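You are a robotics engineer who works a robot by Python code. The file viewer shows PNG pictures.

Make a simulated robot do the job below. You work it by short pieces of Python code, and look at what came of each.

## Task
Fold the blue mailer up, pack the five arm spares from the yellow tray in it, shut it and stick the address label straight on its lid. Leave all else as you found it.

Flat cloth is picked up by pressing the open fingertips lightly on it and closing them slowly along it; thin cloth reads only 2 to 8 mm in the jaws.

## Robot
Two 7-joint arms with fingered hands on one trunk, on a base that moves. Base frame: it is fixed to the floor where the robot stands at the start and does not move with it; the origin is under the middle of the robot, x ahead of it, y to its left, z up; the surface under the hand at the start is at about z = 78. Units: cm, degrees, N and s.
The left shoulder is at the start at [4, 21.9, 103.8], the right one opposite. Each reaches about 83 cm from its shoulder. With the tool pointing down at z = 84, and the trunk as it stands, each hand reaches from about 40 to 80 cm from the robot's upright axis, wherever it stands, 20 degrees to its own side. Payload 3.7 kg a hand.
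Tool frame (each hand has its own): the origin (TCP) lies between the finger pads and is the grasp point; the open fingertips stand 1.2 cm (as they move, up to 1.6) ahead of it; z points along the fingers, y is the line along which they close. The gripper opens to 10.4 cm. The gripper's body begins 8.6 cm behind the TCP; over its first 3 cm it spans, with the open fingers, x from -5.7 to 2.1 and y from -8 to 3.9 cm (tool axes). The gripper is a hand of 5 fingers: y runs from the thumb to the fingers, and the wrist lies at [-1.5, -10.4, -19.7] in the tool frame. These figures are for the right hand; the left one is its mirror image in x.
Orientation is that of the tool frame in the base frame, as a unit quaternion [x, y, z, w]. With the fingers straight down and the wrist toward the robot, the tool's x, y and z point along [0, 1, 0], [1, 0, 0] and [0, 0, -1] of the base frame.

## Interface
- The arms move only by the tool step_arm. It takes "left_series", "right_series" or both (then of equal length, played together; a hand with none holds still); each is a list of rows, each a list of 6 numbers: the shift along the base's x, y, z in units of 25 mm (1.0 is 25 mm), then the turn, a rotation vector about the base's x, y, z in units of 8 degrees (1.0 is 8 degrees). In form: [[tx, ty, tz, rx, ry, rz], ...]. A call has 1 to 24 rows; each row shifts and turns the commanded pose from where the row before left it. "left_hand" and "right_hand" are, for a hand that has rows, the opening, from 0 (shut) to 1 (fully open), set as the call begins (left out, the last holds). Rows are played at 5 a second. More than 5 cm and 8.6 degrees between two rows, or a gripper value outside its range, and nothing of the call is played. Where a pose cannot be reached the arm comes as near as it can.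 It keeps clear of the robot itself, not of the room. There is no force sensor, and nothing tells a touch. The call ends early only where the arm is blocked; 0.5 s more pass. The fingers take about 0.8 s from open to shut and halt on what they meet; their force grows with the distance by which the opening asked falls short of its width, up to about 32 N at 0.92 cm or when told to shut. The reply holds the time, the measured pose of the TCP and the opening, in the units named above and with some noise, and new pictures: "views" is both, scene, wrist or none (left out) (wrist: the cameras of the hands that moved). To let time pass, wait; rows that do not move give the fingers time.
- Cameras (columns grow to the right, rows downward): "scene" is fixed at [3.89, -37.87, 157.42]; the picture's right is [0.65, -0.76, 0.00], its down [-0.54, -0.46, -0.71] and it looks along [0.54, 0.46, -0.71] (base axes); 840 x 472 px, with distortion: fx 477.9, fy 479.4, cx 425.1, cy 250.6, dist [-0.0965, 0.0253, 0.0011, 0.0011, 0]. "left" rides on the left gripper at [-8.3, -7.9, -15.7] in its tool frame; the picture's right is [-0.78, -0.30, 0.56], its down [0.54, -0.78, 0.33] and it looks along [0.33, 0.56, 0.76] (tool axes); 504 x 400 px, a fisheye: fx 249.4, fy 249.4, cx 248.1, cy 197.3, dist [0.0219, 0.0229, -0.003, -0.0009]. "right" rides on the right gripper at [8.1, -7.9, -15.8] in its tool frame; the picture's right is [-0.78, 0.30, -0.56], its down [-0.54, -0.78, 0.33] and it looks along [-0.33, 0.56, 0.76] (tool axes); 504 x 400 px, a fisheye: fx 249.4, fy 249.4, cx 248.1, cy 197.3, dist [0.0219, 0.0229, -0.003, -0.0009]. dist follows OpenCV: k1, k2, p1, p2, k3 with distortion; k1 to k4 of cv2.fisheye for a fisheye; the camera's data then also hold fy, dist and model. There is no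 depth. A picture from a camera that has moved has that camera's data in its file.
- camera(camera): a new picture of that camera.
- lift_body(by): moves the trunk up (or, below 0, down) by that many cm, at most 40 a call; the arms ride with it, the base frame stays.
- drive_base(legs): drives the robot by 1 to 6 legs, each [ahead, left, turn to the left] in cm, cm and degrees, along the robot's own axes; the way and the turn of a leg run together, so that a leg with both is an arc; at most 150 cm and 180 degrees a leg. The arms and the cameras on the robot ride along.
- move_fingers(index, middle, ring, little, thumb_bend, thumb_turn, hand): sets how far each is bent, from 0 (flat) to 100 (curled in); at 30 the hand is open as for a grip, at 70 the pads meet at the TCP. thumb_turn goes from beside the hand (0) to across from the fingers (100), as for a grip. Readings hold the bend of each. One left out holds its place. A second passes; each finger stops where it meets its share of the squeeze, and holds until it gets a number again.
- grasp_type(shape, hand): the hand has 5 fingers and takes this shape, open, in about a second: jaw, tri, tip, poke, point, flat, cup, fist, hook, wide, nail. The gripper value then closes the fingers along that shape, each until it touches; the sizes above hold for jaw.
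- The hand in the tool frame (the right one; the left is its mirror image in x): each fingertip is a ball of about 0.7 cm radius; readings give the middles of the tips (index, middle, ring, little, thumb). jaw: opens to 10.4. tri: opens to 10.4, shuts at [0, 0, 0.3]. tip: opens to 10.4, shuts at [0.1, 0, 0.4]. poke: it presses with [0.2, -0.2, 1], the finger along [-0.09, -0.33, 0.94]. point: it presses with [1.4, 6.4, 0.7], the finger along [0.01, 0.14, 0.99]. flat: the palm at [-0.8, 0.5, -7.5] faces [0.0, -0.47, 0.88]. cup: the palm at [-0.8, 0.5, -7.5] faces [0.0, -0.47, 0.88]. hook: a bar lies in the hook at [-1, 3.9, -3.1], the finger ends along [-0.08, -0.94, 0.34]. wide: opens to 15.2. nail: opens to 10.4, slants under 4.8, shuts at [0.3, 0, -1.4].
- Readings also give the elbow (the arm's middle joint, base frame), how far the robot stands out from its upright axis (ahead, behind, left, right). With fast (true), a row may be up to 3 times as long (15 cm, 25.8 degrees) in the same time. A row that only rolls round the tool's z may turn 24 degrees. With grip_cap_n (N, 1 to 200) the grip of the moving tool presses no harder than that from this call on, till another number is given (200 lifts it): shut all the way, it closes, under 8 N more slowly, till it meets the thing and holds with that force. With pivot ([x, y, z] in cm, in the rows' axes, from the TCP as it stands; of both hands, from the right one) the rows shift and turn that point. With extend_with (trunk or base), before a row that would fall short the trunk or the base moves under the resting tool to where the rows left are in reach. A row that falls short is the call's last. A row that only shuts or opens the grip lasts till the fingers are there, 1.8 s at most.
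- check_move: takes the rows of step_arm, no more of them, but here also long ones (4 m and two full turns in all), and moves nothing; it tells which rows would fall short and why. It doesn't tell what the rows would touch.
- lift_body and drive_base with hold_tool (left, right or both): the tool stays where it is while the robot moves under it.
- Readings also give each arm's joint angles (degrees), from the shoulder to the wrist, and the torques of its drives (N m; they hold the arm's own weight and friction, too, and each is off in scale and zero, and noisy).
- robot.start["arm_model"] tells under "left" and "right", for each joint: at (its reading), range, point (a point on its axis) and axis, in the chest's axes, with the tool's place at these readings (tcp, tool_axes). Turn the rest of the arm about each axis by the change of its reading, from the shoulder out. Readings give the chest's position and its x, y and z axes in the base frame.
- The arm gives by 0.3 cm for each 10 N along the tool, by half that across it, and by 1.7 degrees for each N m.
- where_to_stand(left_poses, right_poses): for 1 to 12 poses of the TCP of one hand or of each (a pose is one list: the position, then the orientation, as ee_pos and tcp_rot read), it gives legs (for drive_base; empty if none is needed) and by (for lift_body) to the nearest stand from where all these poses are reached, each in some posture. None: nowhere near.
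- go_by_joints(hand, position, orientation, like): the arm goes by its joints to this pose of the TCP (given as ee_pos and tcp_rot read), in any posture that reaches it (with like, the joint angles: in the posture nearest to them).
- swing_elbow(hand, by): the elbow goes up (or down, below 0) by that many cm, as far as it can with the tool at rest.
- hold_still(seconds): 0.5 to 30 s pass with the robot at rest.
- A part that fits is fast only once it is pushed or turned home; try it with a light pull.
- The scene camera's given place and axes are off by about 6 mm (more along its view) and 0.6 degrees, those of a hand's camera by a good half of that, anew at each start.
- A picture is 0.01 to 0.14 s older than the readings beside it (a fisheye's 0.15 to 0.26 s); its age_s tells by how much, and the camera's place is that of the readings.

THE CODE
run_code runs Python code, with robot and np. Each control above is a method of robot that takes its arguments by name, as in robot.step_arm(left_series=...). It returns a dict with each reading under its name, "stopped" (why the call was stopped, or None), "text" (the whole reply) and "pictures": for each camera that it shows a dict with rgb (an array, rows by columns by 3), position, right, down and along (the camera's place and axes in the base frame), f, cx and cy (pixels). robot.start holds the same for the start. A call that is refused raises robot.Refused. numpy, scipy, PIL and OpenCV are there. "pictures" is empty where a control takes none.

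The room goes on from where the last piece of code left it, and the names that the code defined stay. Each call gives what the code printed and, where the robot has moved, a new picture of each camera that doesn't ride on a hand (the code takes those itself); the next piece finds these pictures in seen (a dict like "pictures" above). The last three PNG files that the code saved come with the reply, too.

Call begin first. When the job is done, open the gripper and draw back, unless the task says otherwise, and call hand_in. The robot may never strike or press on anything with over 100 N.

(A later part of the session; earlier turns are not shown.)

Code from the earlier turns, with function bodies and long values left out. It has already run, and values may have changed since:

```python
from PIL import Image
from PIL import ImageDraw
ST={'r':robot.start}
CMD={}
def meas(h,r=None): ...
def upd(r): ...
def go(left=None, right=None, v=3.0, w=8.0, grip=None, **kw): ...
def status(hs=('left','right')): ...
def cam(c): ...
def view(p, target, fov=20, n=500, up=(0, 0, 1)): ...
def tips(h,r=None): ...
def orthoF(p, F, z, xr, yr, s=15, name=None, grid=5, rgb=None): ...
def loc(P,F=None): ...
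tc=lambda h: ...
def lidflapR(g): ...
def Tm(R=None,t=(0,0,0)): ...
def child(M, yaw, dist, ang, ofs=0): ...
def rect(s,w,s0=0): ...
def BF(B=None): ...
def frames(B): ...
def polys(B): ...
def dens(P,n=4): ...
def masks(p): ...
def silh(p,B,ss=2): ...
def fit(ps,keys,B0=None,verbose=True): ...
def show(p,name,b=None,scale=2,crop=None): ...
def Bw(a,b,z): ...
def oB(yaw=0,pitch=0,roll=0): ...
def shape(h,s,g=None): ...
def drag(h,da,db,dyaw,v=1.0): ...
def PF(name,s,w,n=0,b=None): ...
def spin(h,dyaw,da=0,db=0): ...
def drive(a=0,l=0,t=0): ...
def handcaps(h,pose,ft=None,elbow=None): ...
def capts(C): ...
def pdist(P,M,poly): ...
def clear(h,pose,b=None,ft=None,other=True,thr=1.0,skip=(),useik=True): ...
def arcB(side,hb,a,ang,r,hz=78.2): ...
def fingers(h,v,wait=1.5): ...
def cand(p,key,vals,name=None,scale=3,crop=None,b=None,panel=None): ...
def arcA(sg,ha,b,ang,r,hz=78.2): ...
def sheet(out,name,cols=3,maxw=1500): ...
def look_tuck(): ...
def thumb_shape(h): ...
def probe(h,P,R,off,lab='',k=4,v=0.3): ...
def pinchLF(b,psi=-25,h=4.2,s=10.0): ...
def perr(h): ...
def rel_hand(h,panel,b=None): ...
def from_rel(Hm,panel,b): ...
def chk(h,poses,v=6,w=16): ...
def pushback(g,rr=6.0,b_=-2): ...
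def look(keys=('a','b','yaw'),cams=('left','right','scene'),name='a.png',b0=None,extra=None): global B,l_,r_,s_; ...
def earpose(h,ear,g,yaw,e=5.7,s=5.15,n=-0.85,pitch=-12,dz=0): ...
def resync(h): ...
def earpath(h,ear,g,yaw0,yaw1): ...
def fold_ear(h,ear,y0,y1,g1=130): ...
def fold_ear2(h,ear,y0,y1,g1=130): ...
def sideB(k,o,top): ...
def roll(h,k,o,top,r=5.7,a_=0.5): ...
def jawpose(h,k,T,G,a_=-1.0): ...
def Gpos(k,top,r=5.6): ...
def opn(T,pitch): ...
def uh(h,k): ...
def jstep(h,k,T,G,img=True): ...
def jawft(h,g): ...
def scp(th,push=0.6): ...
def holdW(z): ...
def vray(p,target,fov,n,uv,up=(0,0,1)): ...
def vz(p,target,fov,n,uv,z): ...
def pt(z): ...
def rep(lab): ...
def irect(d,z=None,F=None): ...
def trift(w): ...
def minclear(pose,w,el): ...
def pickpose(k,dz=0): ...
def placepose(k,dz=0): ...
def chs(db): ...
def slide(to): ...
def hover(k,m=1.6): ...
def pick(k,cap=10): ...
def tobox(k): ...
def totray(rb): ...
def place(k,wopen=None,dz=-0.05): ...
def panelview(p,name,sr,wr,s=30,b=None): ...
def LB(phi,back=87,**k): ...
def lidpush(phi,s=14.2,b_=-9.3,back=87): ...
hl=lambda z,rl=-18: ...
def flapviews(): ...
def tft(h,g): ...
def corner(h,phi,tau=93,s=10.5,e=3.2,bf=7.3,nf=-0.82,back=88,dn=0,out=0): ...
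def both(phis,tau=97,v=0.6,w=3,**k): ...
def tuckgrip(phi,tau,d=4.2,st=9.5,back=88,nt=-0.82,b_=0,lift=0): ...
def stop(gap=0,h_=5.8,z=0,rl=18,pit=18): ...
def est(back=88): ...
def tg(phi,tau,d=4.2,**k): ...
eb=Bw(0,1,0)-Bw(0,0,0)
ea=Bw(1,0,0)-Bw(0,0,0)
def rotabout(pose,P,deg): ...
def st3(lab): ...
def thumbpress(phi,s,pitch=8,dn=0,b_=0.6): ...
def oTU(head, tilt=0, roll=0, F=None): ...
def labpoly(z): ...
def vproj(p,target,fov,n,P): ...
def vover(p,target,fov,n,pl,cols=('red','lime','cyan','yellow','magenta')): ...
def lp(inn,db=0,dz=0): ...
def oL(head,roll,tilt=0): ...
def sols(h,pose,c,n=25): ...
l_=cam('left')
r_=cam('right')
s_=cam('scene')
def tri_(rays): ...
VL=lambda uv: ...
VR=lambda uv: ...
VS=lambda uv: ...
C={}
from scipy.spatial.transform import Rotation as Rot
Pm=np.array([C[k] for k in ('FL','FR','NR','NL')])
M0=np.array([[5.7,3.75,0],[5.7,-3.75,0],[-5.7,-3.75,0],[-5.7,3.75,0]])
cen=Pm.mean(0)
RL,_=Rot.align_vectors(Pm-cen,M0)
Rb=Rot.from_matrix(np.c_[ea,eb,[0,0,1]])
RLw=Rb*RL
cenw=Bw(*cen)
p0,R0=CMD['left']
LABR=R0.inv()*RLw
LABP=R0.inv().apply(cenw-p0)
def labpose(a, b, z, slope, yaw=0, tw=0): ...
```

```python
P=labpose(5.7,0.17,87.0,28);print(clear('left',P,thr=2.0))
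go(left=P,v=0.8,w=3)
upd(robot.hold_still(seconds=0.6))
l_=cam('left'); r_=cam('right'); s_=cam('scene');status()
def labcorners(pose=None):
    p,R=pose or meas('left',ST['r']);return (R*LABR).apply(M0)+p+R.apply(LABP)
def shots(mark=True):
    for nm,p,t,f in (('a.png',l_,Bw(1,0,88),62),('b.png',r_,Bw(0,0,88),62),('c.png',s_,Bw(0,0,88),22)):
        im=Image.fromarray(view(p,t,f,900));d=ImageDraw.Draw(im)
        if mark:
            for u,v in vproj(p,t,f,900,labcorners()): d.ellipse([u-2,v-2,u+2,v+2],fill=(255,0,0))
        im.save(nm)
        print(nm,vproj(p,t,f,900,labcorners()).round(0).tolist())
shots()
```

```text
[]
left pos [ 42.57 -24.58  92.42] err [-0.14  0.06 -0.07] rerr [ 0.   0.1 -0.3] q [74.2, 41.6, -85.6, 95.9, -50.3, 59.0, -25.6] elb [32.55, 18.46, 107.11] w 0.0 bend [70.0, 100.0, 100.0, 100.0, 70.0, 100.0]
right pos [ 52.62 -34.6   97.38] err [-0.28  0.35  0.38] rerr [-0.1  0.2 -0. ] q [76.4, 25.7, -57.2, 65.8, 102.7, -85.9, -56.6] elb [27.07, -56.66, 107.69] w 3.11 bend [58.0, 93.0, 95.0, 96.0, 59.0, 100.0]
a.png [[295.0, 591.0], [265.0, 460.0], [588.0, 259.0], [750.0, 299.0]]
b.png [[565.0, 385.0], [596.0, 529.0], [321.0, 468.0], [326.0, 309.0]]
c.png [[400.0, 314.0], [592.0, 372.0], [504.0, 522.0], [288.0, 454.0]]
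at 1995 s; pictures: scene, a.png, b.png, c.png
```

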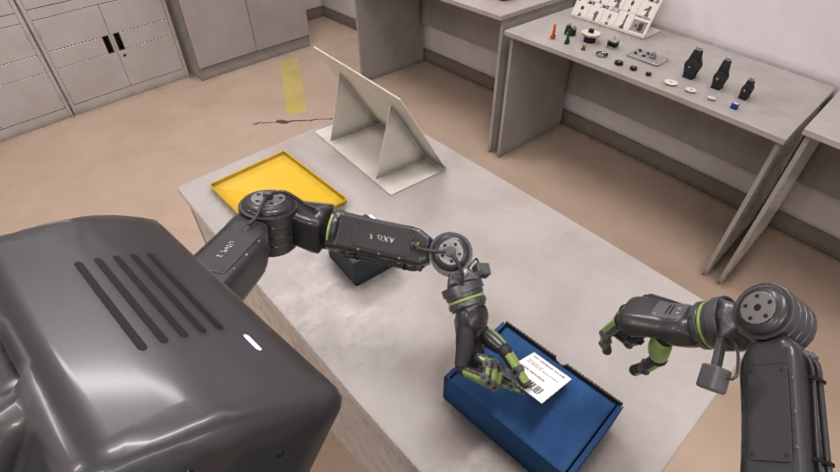

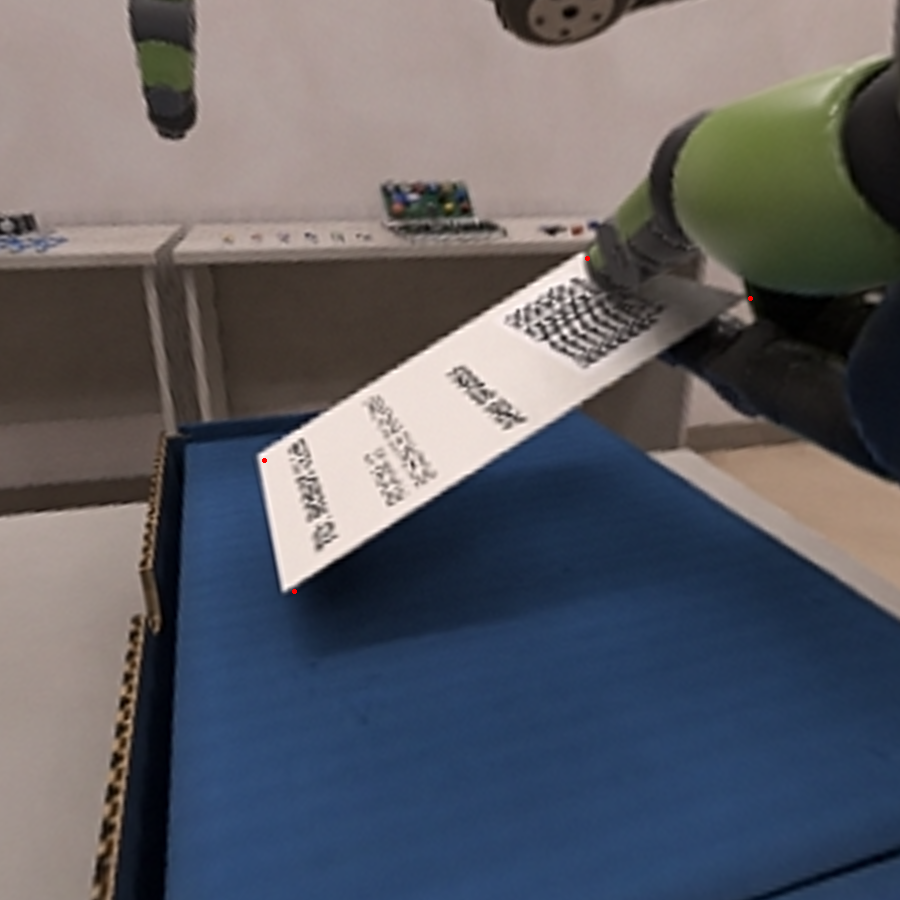

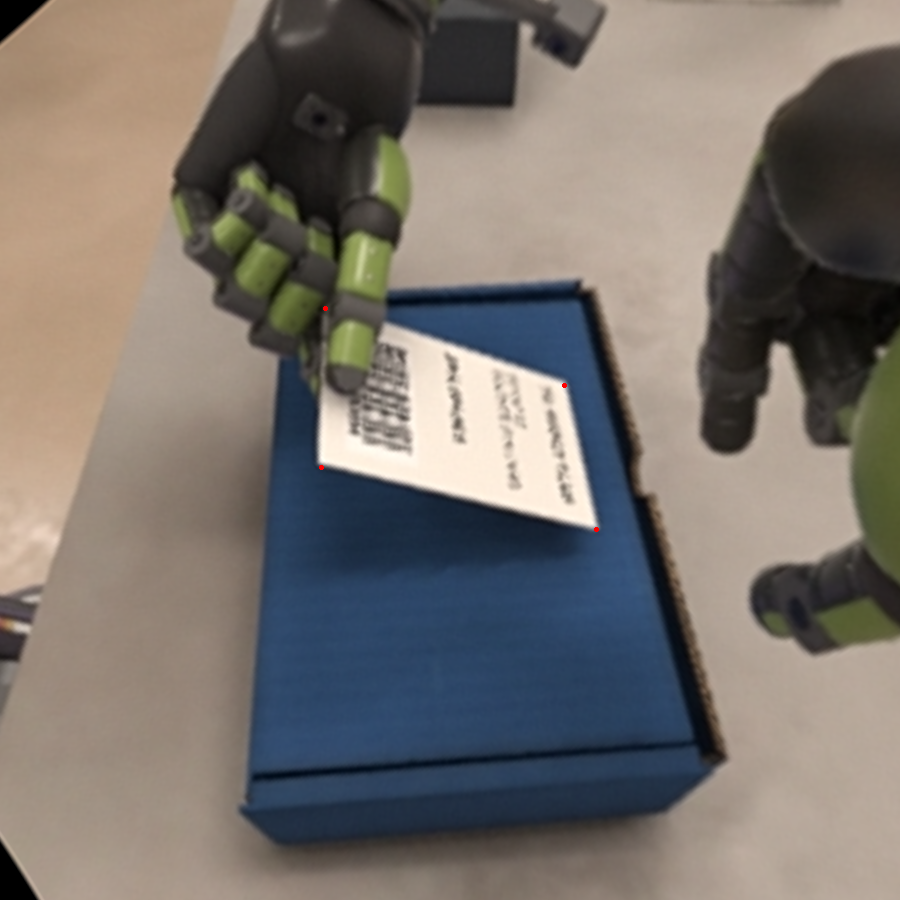

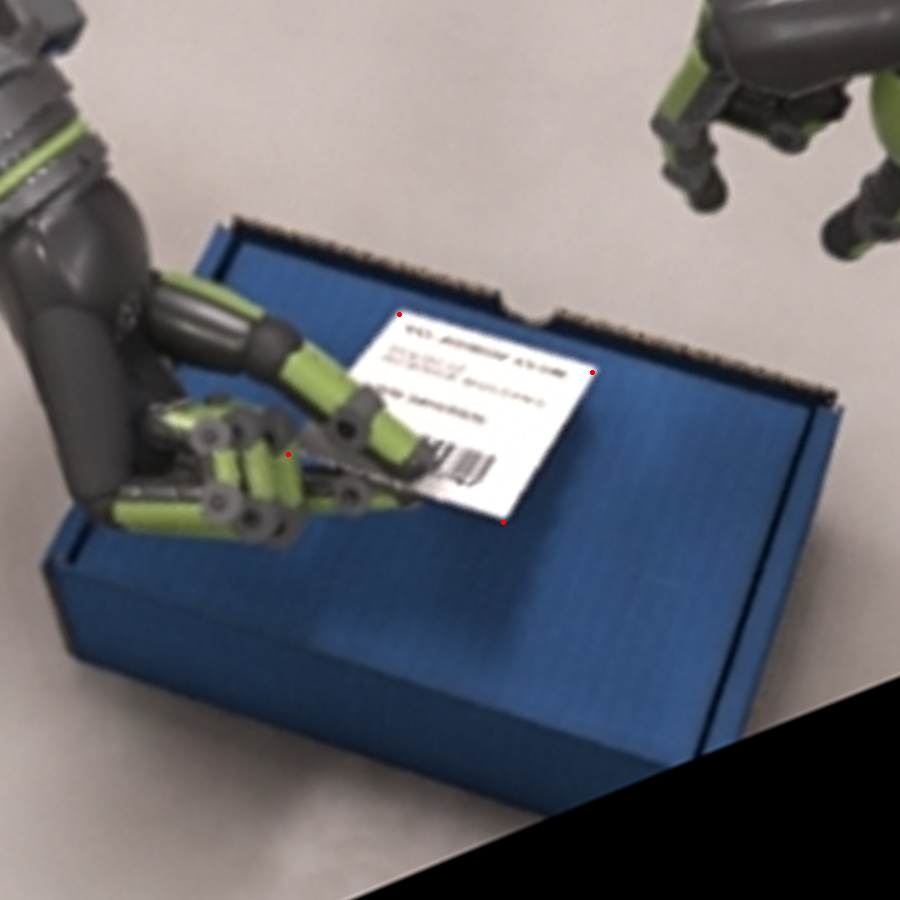

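```python
C={}
for k,rs in dict(FL=[VL((284,593)),VR((565,383)),VS((398,311))],FR=[VL((258,457)),VR((598,530)),VS((596,367))],NR=[VL((583,254)),VR((318,464)),VS((505,519))],NL=[VL((748,292)),VS((293,447))],
    lidFR=[VL((186,442)),VR((696,741)),VS((815,408))],lidBR=[VL((579,413)),VR((254,773)),VS((697,757))]).items():
    P,e=tri_(rs);C[k]=loc(P,BF());print(k,np.round(C[k],2),e)
for a,b in (('FL','FR'),('NL','NR'),('FL','NL'),('FR','NR'),('lidFR','lidBR')):
    d=C[a]-C[b];print(a,b,np.round(d,2),round(np.linalg.norm(d),2))
Pm=np.array([C[k] for k in ('FL','FR','NR','NL')]);cen=Pm.mean(0);RL,_=Rot.align_vectors(Pm-cen,M0)
print(cen,RL.as_euler('ZYX',degrees=True))
# right hand press pose checks
for yaw,pitch in ((90,0),(90,10),(90,-10),(60,0),(0,20),(0,0)):
    R=oB(yaw,pitch);Pp=(Bw(5.0,0,86.3),R)
    print(yaw,pitch,R.apply([0,0,1]).round(2),clear('right',Pp,thr=1.5,other=labpose(5.7,0.17,85.1,28),skip=('lid',)))
print(loc(tips('right'),BF()).round(2), loc(meas('right',ST['r'])[0],BF()))
```

```text
FL [ 5.7   4.02 86.94] [0.1, 0.1, 0.01]
FR [ 5.62 -3.65 86.99] [0.06, 0.09, 0.07]
NR [-4.53 -3.5  92.46] [0.12, 0.11, 0.01]
NL [-4.33  4.02 92.45] [0.05, 0.11]
lidFR [  7.88 -11.4   84.99] [0.04, 0.1, 0.16]
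lidBR [ -7.93 -10.9   84.86] [0.63, 0.16, 0.99]
FL FR [ 0.08  7.67 -0.05] 7.67
NL NR [ 0.2   7.52 -0.01] 7.52
FL NL [10.03  0.   -5.51] 11.45
FR NR [10.15 -0.15 -5.47] 11.53
lidFR lidBR [15.81 -0.5   0.13] 15.82
[ 0.62  0.22 89.71] [-0.66 28.55 -0.03]
90 0 [ 0.  0. -1.] [('tuck', 't0', 1.5)]
90 10 [ 0.01  0.17 -0.98] [('tuck', 'tt', 1.4)]
90 -10 [-0.01 -0.17 -0.98] [('tuck', 't0', 1.4)]
60 0 [ 0.  0. -1.] [('front', 't0', 1.3), ('tuck', 't0', 0.4)]
0 20 [ 0.34 -0.02 -0.94] [('front', 't0', 0.6), ('tuck', 't0', 0.5), ('OTHER', 'th', 'tt', 0.7)]
0 0 [ 0.  0. -1.] [('front', 't0', 0.2), ('tuck', 't0', -0.3), ('OTHER', 'cam', 'wrist', 1.7)]
[[  6.69  -6.34  97.11]
 [  7.45  -9.36 102.08]
 [  9.24  -9.91 102.77]
 [ 10.39 -10.05 103.46]
 [  6.69 -11.07  96.85]] [ 6.7  -8.67 97.38]
at 1995 s; pictures: none, as the robot has not moved
```

```python
P=labpose(5.7,0.15,85.6,26,yaw=0.5);print(clear('left',P,thr=2.5))
go(left=P,v=0.5,w=2)
upd(robot.hold_still(seconds=0.6))
l_=cam('left'); r_=cam('right'); s_=cam('scene');status()
shots()
```

```text
[('lid', 'f0', 2.0)]
left pos [ 42.35 -24.86  90.62] err [-0.16 -0.13 -0.13] rerr [-0.1  0.5 -0.3] q [72.4, 41.7, -86.3, 96.6, -52.6, 56.3, -26.8] elb [32.16, 18.63, 106.13] w 0.0 bend [70.0, 100.0, 100.0, 100.0, 70.0, 100.0]
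right pos [ 52.62 -34.59  97.38] err [-0.28  0.36  0.38] rerr [-0.1  0.2 -0. ] q [76.4, 25.7, -57.2, 65.8, 102.7, -85.9, -56.6] elb [27.07, -56.66, 107.69] w 3.11 bend [58.0, 93.0, 95.0, 96.0, 59.0, 100.0]
a.png [[289.0, 645.0], [266.0, 511.0], [591.0, 323.0], [748.0, 368.0]]
b.png [[560.0, 410.0], [591.0, 553.0], [323.0, 505.0], [326.0, 348.0]]
c.png [[405.0, 341.0], [596.0, 397.0], [510.0, 557.0], [297.0, 491.0]]
at 1996 s; pictures: scene, a.png, b.png, c.png
```

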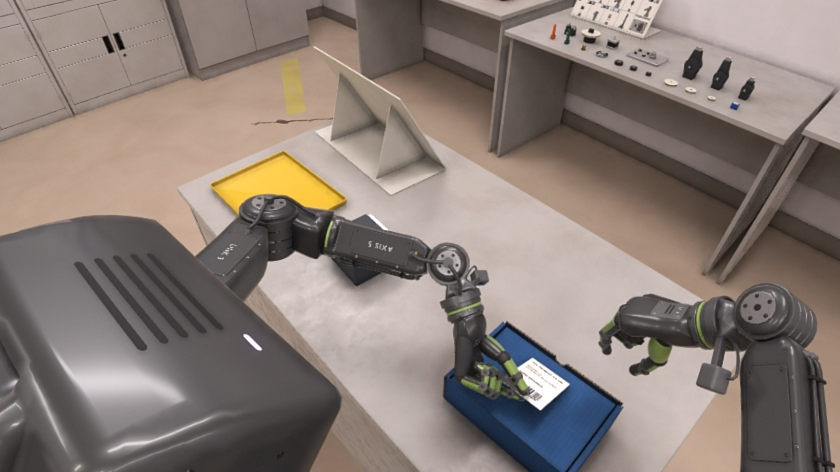

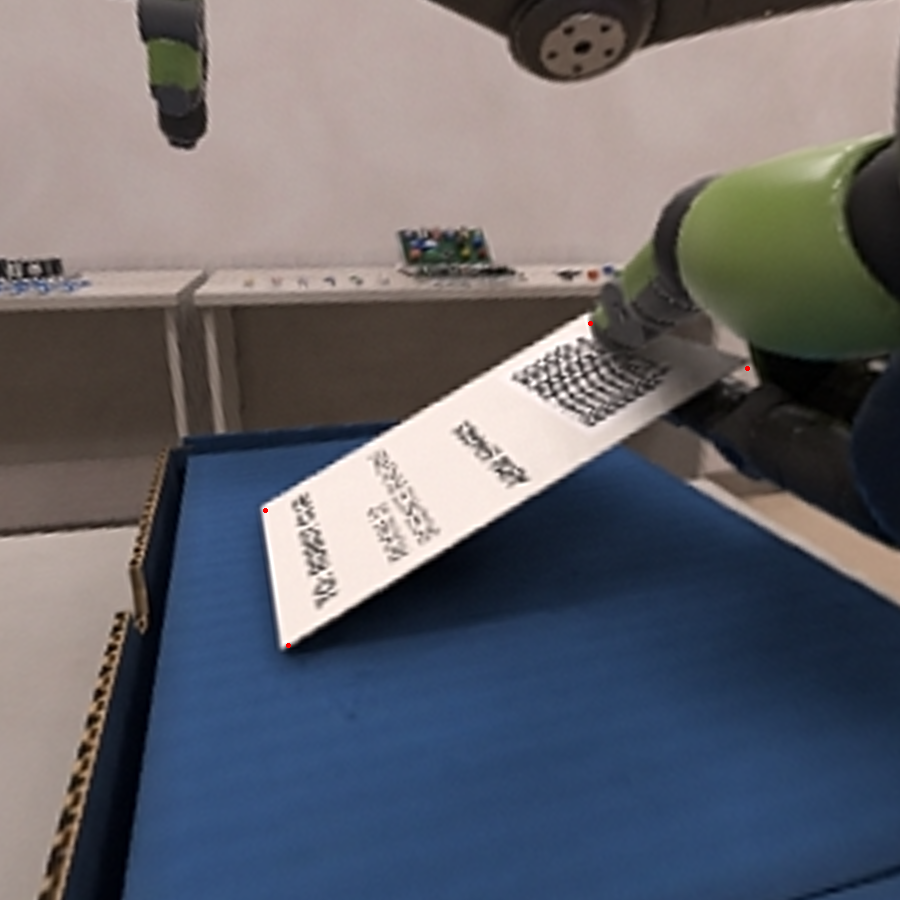

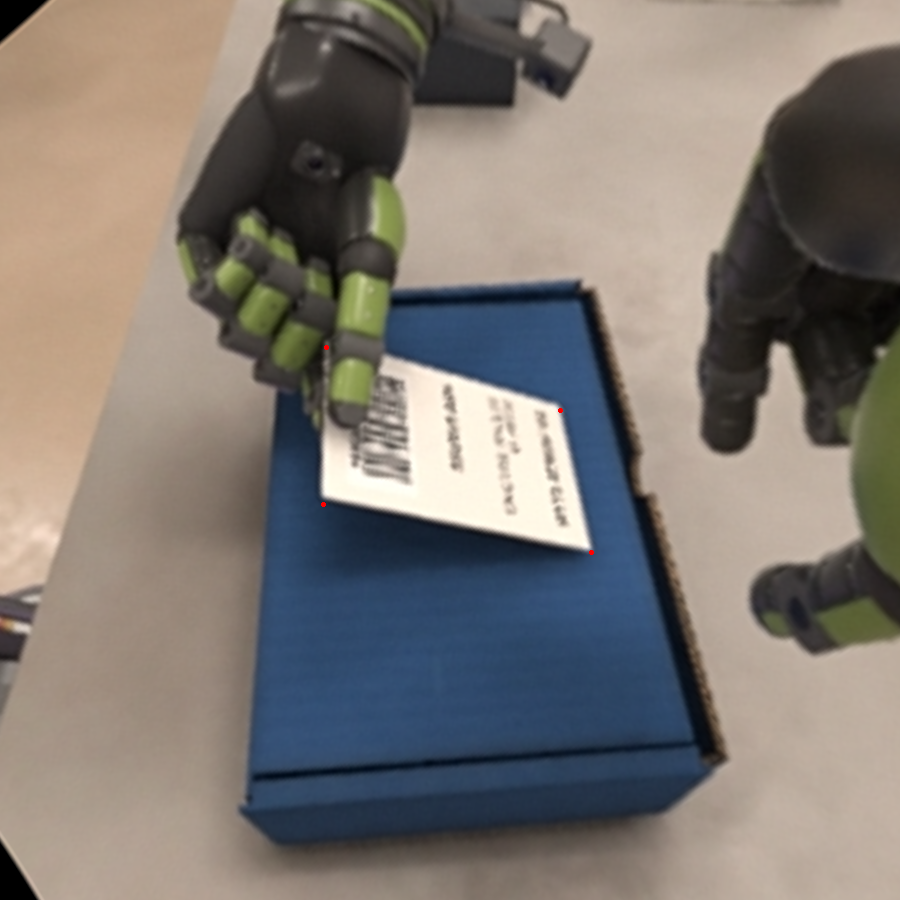

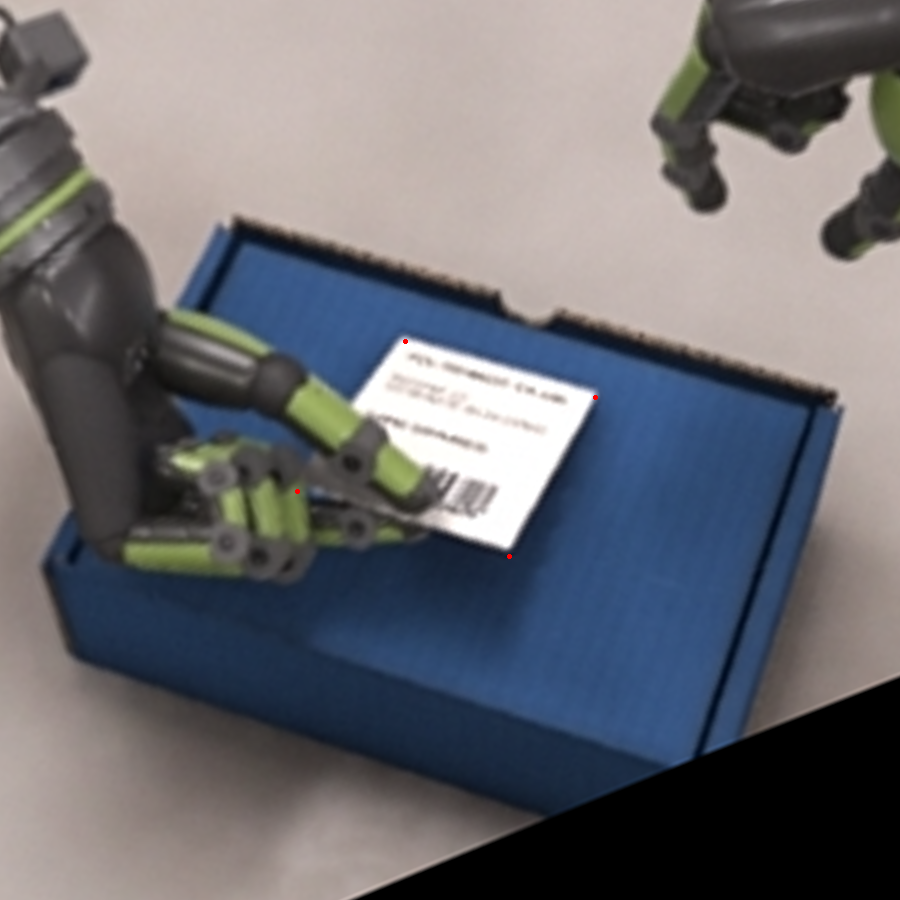

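```python
P=labpose(5.7,0.15,84.95,25.5,yaw=0.5);print(clear('left',P,thr=2.5))
go(left=P,v=0.3,w=2)
RR=oB(90,2);ER=np.array([-0.28,0.35,0.38])
def rp(a,b,z,R=None): return (Bw(a,b,z)-ER,R or RR)
for q in (rp(6,-4,93),rp(5.0,0.15,89),rp(5.0,0.15,86)): print(clear('right',q,thr=1.5,skip=('lid','tuck')))
go(right=[rp(6,-4,93),rp(5.0,0.15,89)],v=1.5)
upd(robot.hold_still(seconds=0.6))
l_=cam('left'); r_=cam('right'); s_=cam('scene');status()
print(loc(tips('right'),BF()).round(2))
shots()
```

```text
[('back', 'f1', 2.1), ('lid', 'f0', 1.2), ('lfL', 'f0', 2.4)]
[]
[]
[]
left pos [ 42.41 -24.72  89.99] err [-0.06  0.01 -0.03] rerr [-0.1  0.5 -0.3] q [71.5, 41.6, -86.5, 96.4, -53.3, 55.6, -27.8] elb [32.33, 18.6, 106.16] w 0.0 bend [70.0, 100.0, 100.0, 100.0, 70.0, 100.0]
right pos [ 51.59 -25.82  88.84] err [-0.21  0.21  0.22] rerr [-0.2  0.2 -0. ] q [69.8, 18.0, -64.0, 69.3, 94.5, -74.8, -50.7] elb [27.68, -52.75, 103.96] w 3.11 bend [58.0, 93.0, 95.0, 96.0, 59.0, 100.0]
[[ 5.07  2.33 88.44]
 [ 5.84 -0.41 93.57]
 [ 7.62 -0.93 94.28]
 [ 8.77 -1.03 94.99]
 [ 5.07 -2.4  88.44]]
a.png [[284.0, 669.0], [264.0, 534.0], [590.0, 349.0], [746.0, 395.0]]
b.png [[568.0, 343.0], [683.0, 547.0], [296.0, 632.0], [212.0, 343.0]]
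c.png [[403.0, 347.0], [592.0, 402.0], [506.0, 563.0], [295.0, 498.0]]
at 2001 s; pictures: scene, a.png, b.png, c.png
```

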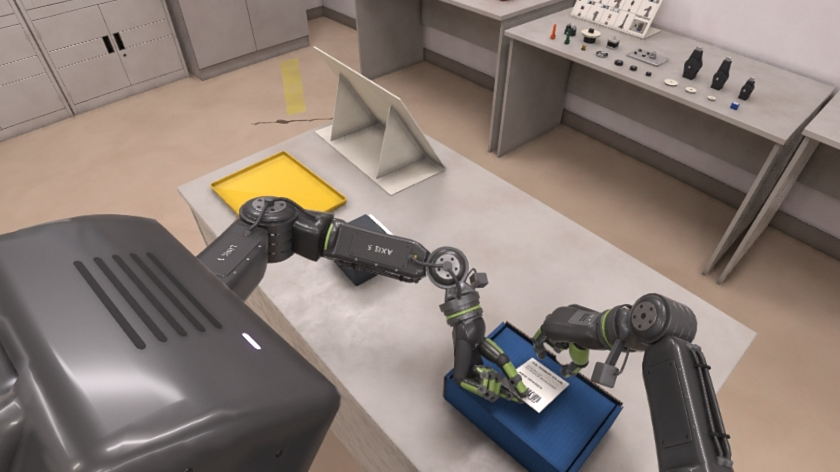

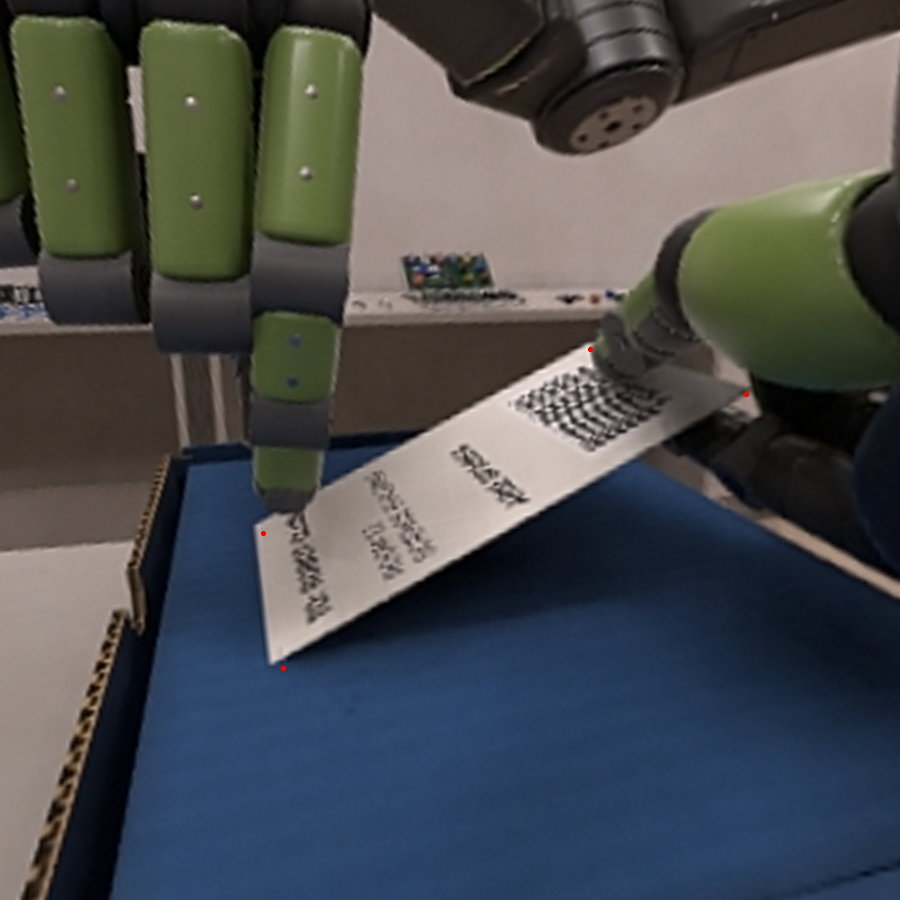

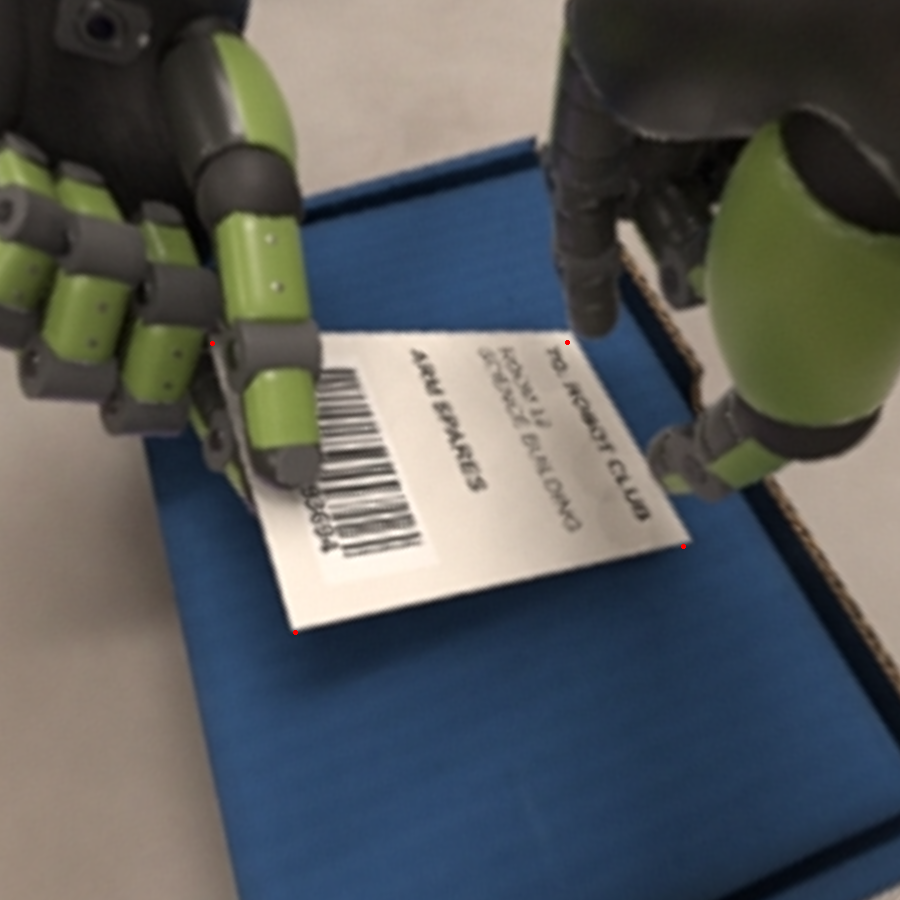

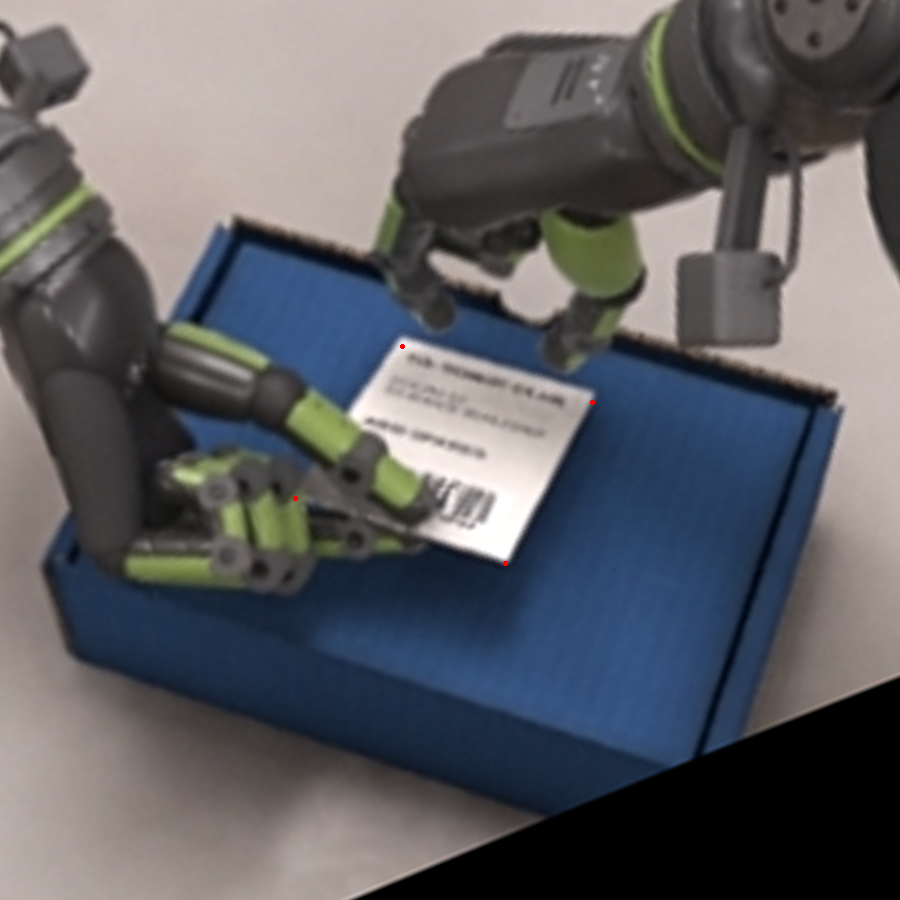

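```python
C={}
for k,rs in dict(FL=[VL((271,664)),VR((568,332)),VS((402,338))],FR=[VL((255,526)),VR((692,541)),VS((595,394))],NR=[VL((587,343)),VR((293,630)),VS((508,563))]).items():
    P,e=tri_(rs);C[k]=loc(P,BF());print(k,np.round(C[k],2),e)
print(C['FL']-C['FR'],C['FR']-C['NR'])
go(right=rp(5.1,0.25,87.3),v=0.7)
go(right=rp(5.1,0.25,86.6),v=0.25)
upd(robot.hold_still(seconds=0.6))
l_=cam('left'); r_=cam('right'); s_=cam('scene');status()
print(loc(tips('right'),BF()).round(2))
shots()
```

```text
FL [ 5.77  4.02 85.07] [0.08, 0.1, 0.09]
FR [ 5.79 -3.67 85.09] [0.02, 0.02, 0.01]
NR [-4.65 -3.67 90.03] [0.07, 0.06, 0.08]
[-0.02  7.7  -0.03] [10.44 -0.   -4.94]
left pos [ 42.39 -24.71  89.99] err [-0.08  0.02 -0.03] rerr [-0.1  0.5 -0.3] q [71.5, 41.6, -86.5, 96.3, -53.2, 55.6, -27.9] elb [32.33, 18.6, 106.16] w 0.0 bend [70.0, 100.0, 100.0, 100.0, 70.0, 100.0]
right pos [ 51.79 -25.7   86.75] err [-0.11  0.24  0.53] rerr [-0.4 -0.1 -0.1] q [68.1, 17.3, -64.4, 67.6, 93.4, -73.4, -52.8] elb [27.72, -52.37, 102.8] w 3.33 bend [58.0, 93.0, 95.0, 96.0, 57.0, 100.0]
[[ 5.27  2.46 86.34]
 [ 6.   -0.26 91.48]
 [ 7.78 -0.78 92.21]
 [ 8.92 -0.88 92.92]
 [ 5.36 -2.2  86.39]]
a.png [[285.0, 669.0], [265.0, 534.0], [591.0, 349.0], [747.0, 395.0]]
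b.png [[580.0, 346.0], [706.0, 566.0], [265.0, 644.0], [190.0, 326.0]]
c.png [[403.0, 347.0], [592.0, 403.0], [505.0, 564.0], [295.0, 499.0]]
at 2003 s; pictures: scene, a.png, b.png, c.png
```

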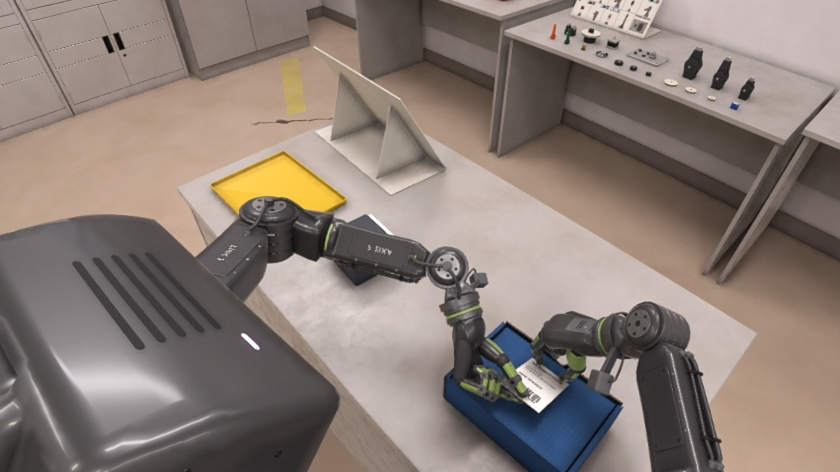

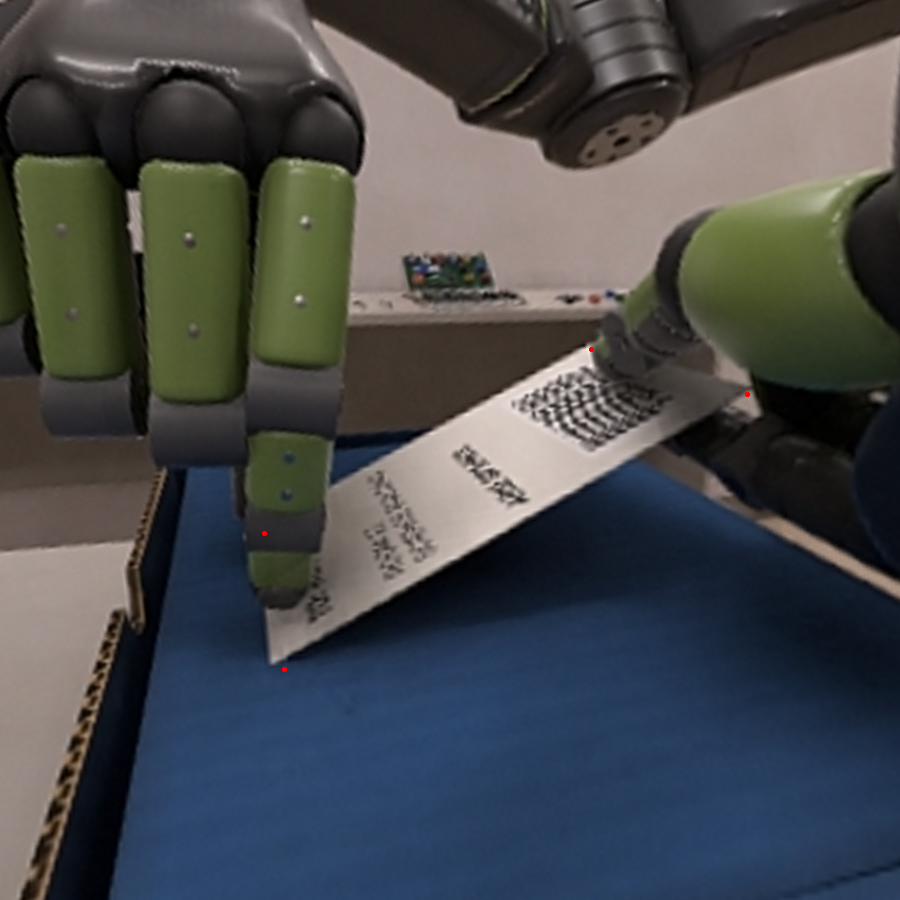

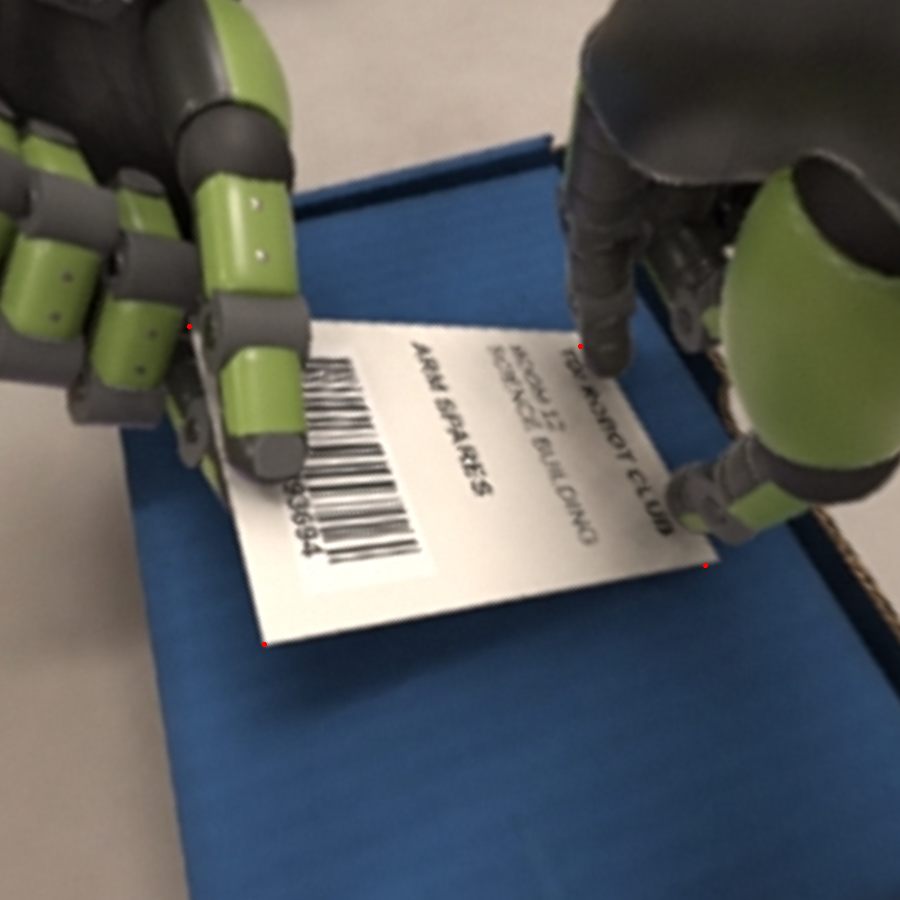

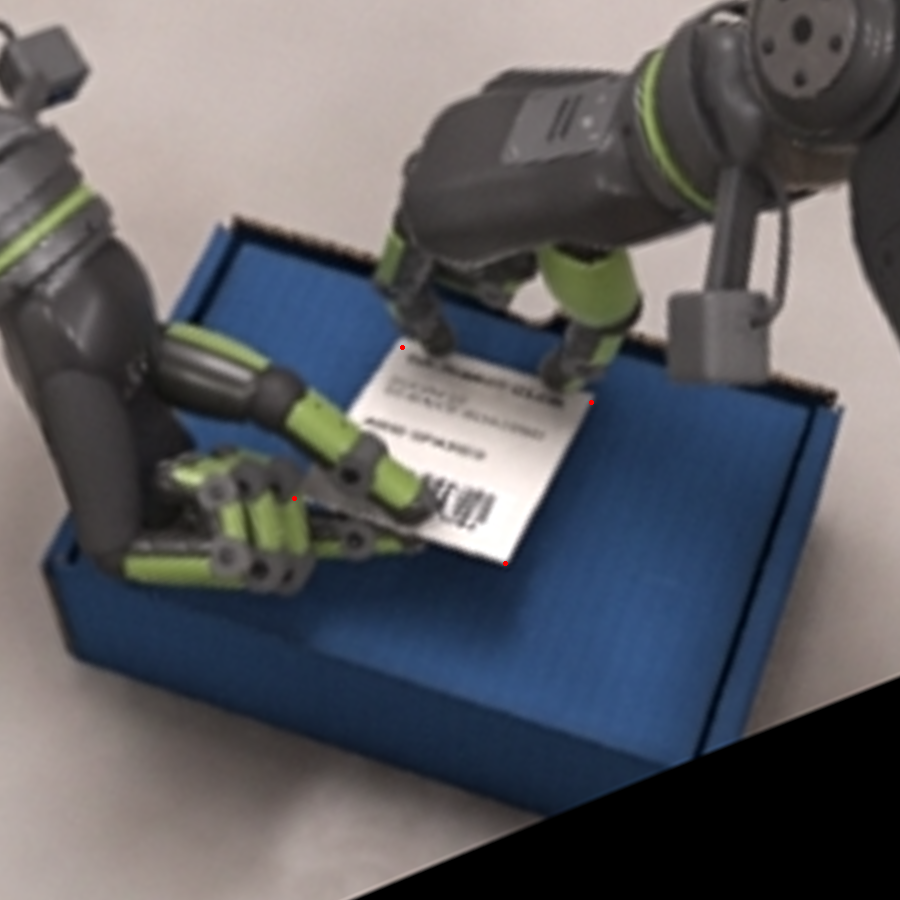

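```python
p0,R0=CMD['left']
d=-ea*0.9+np.array([0,0,0.42])
for k in (2,4.5,7): print(clear('left',(p0+d*k,R0),thr=1.5))
go(left=(p0+np.array([0,0,0.15]),R0),v=0.3,grip={'left':0.12})
upd(robot.hold_still(seconds=0.8))
l1=cam('left');r1=cam('right')
go(left=(p0+d*2.4,R0),right=rp(5.0,0.25,86.35),v=0.3)
go(left=(p0+d*5,R0),v=0.6)
upd(robot.hold_still(seconds=0.6))
l_=cam('left'); r_=cam('right'); s_=cam('scene');status()
print(loc(tips('right'),BF()).round(2))
shots(False)
```

```text
[]
[]
[]
left pos [ 37.97 -24.4   92.11] err [-0.01 -0.   -0.01] rerr [-0.1  0.5 -0.3] q [74.0, 46.3, -88.8, 108.4, -55.6, 50.4, -20.9] elb [31.38, 20.82, 107.3] w 1.12 bend [64.0, 93.0, 95.0, 96.0, 66.0, 100.0]
right pos [ 51.57 -25.86  86.64] err [-0.23  0.07  0.67] rerr [-0.5  0.1 -0. ] q [67.7, 17.4, -64.5, 67.7, 93.3, -73.3, -52.8] elb [27.61, -52.41, 103.03] w 3.25 bend [58.0, 93.0, 95.0, 96.0, 58.0, 100.0]
[[ 5.06  2.29 86.23]
 [ 5.81 -0.43 91.37]
 [ 7.59 -0.94 92.1 ]
 [ 8.74 -1.04 92.8 ]
 [ 5.09 -2.32 86.31]]
a.png [[450.0, 566.0], [440.0, 436.0], [804.0, 266.0], [994.0, 325.0]]
b.png [[438.0, 342.0], [559.0, 592.0], [-87.0, 717.0], [-89.0, 320.0]]
c.png [[359.0, 409.0], [557.0, 469.0], [461.0, 647.0], [240.0, 577.0]]
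at 2009 s; pictures: scene, a.png, b.png, c.png
```

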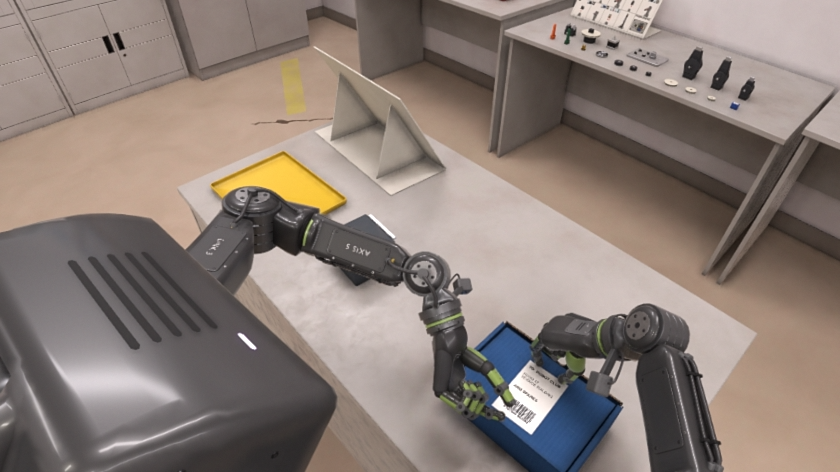

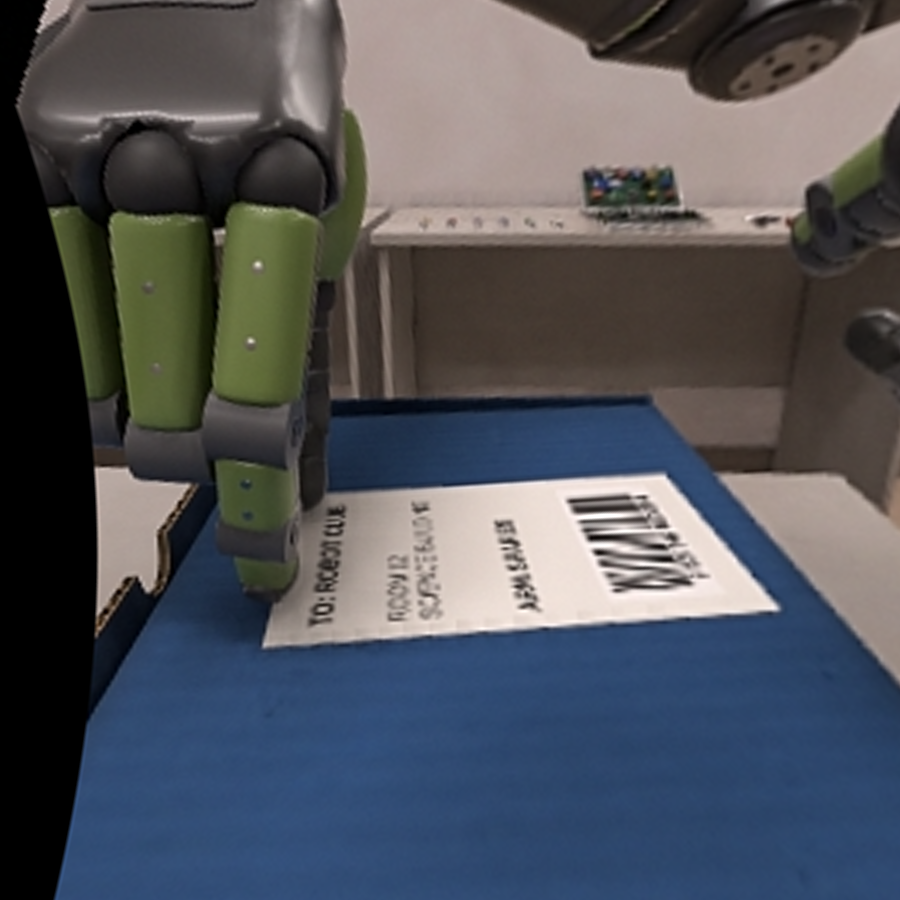

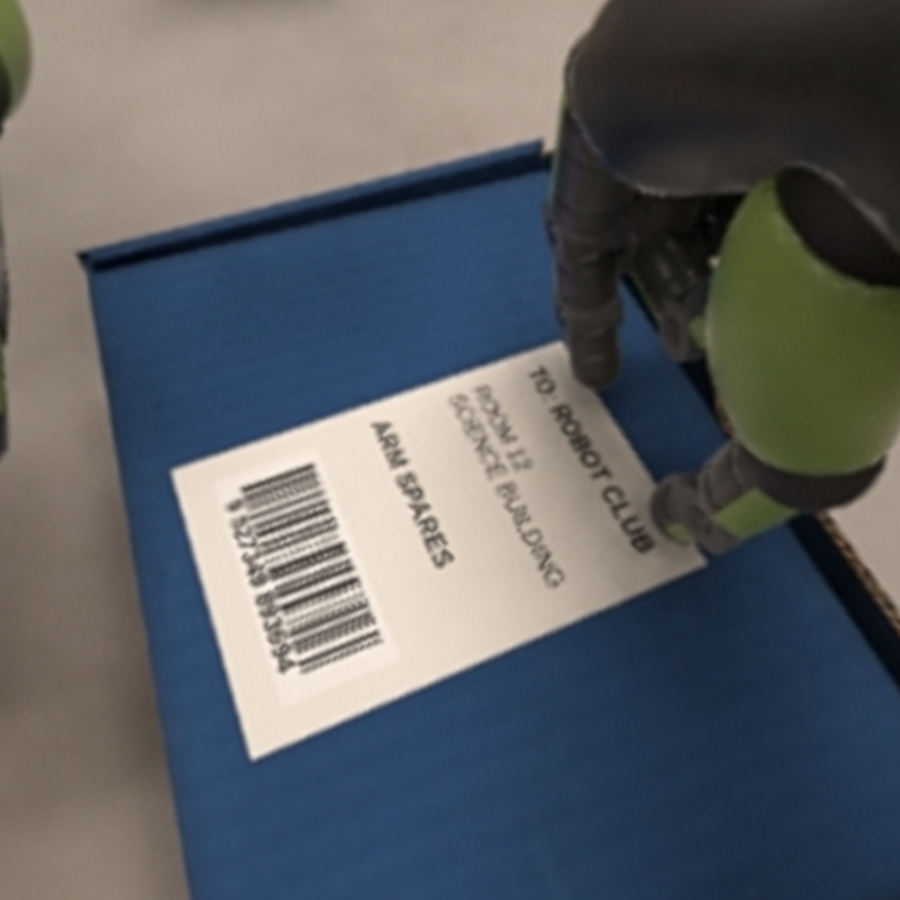

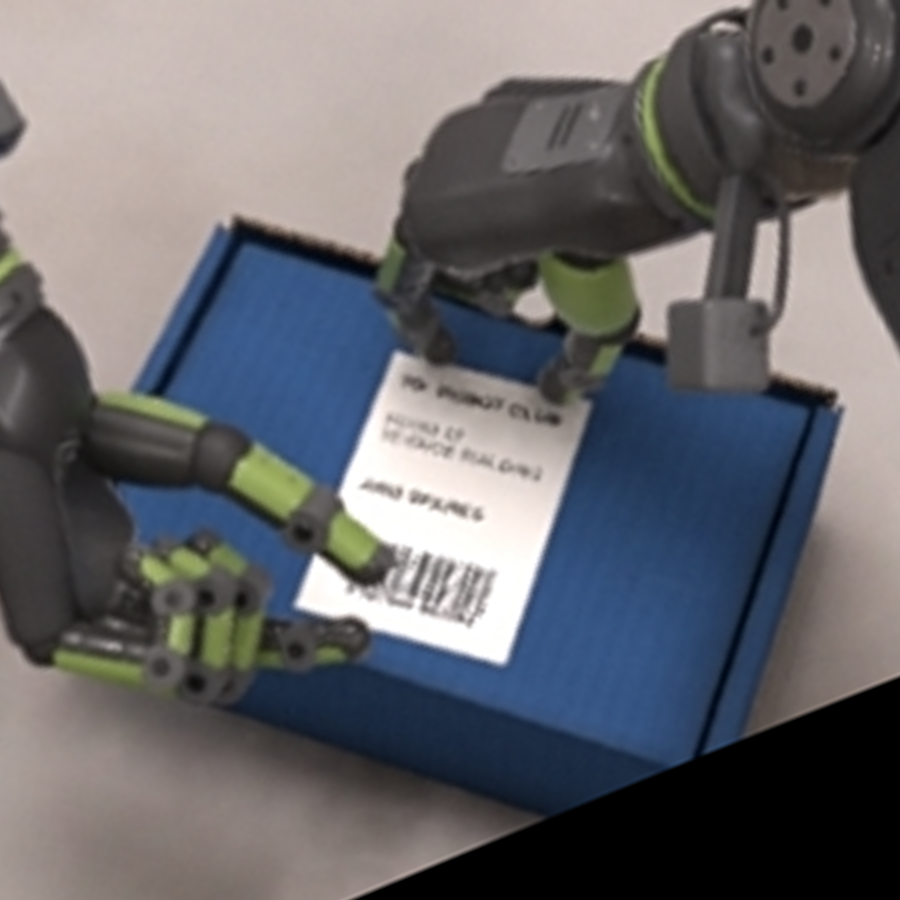

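```python
p0,R0=CMD['left']
Pl=(p0+eb*8+np.array([0,0,7])+ea*0,R0);print(clear('left',Pl,thr=2))
go(left=Pl,v=2)
go(right=rp(5.0,0.25,88),v=0.5)
go(right=rp(7.5,4,92),v=1.5)
upd(robot.hold_still(seconds=0.6))
l_=cam('left'); r_=cam('right'); s_=cam('scene');status()
orthoF(r_,BF(),85.5,(-11,11),(-15,15),30,'a.png');orthoF(s_,BF(),85.5,(-11,11),(-15,15),30,'b.png');orthoF(l_,BF(),85.5,(-11,11),(-15,15),30,'c.png')
```

```text
[]
left pos [ 38.51 -16.36  99.14] err [-0.06  0.06  0.02] rerr [-0.1  0.5 -0.3] q [78.8, 59.7, -81.9, 112.3, -46.9, 63.0, -23.1] elb [26.7, 26.25, 110.75] w 1.12 bend [64.0, 93.0, 95.0, 96.0, 66.0, 100.0]
right pos [ 54.4  -22.11  91.9 ] err [-0.15  0.25  0.28] rerr [-0.3  0.2 -0.2] q [74.8, 8.9, -62.9, 57.4, 93.9, -77.0, -52.3] elb [29.94, -48.07, 106.43] w 3.22 bend [58.0, 93.0, 95.0, 96.0, 58.0, 100.0]
at 2015 s; pictures: scene, a.png, b.png, c.png
```

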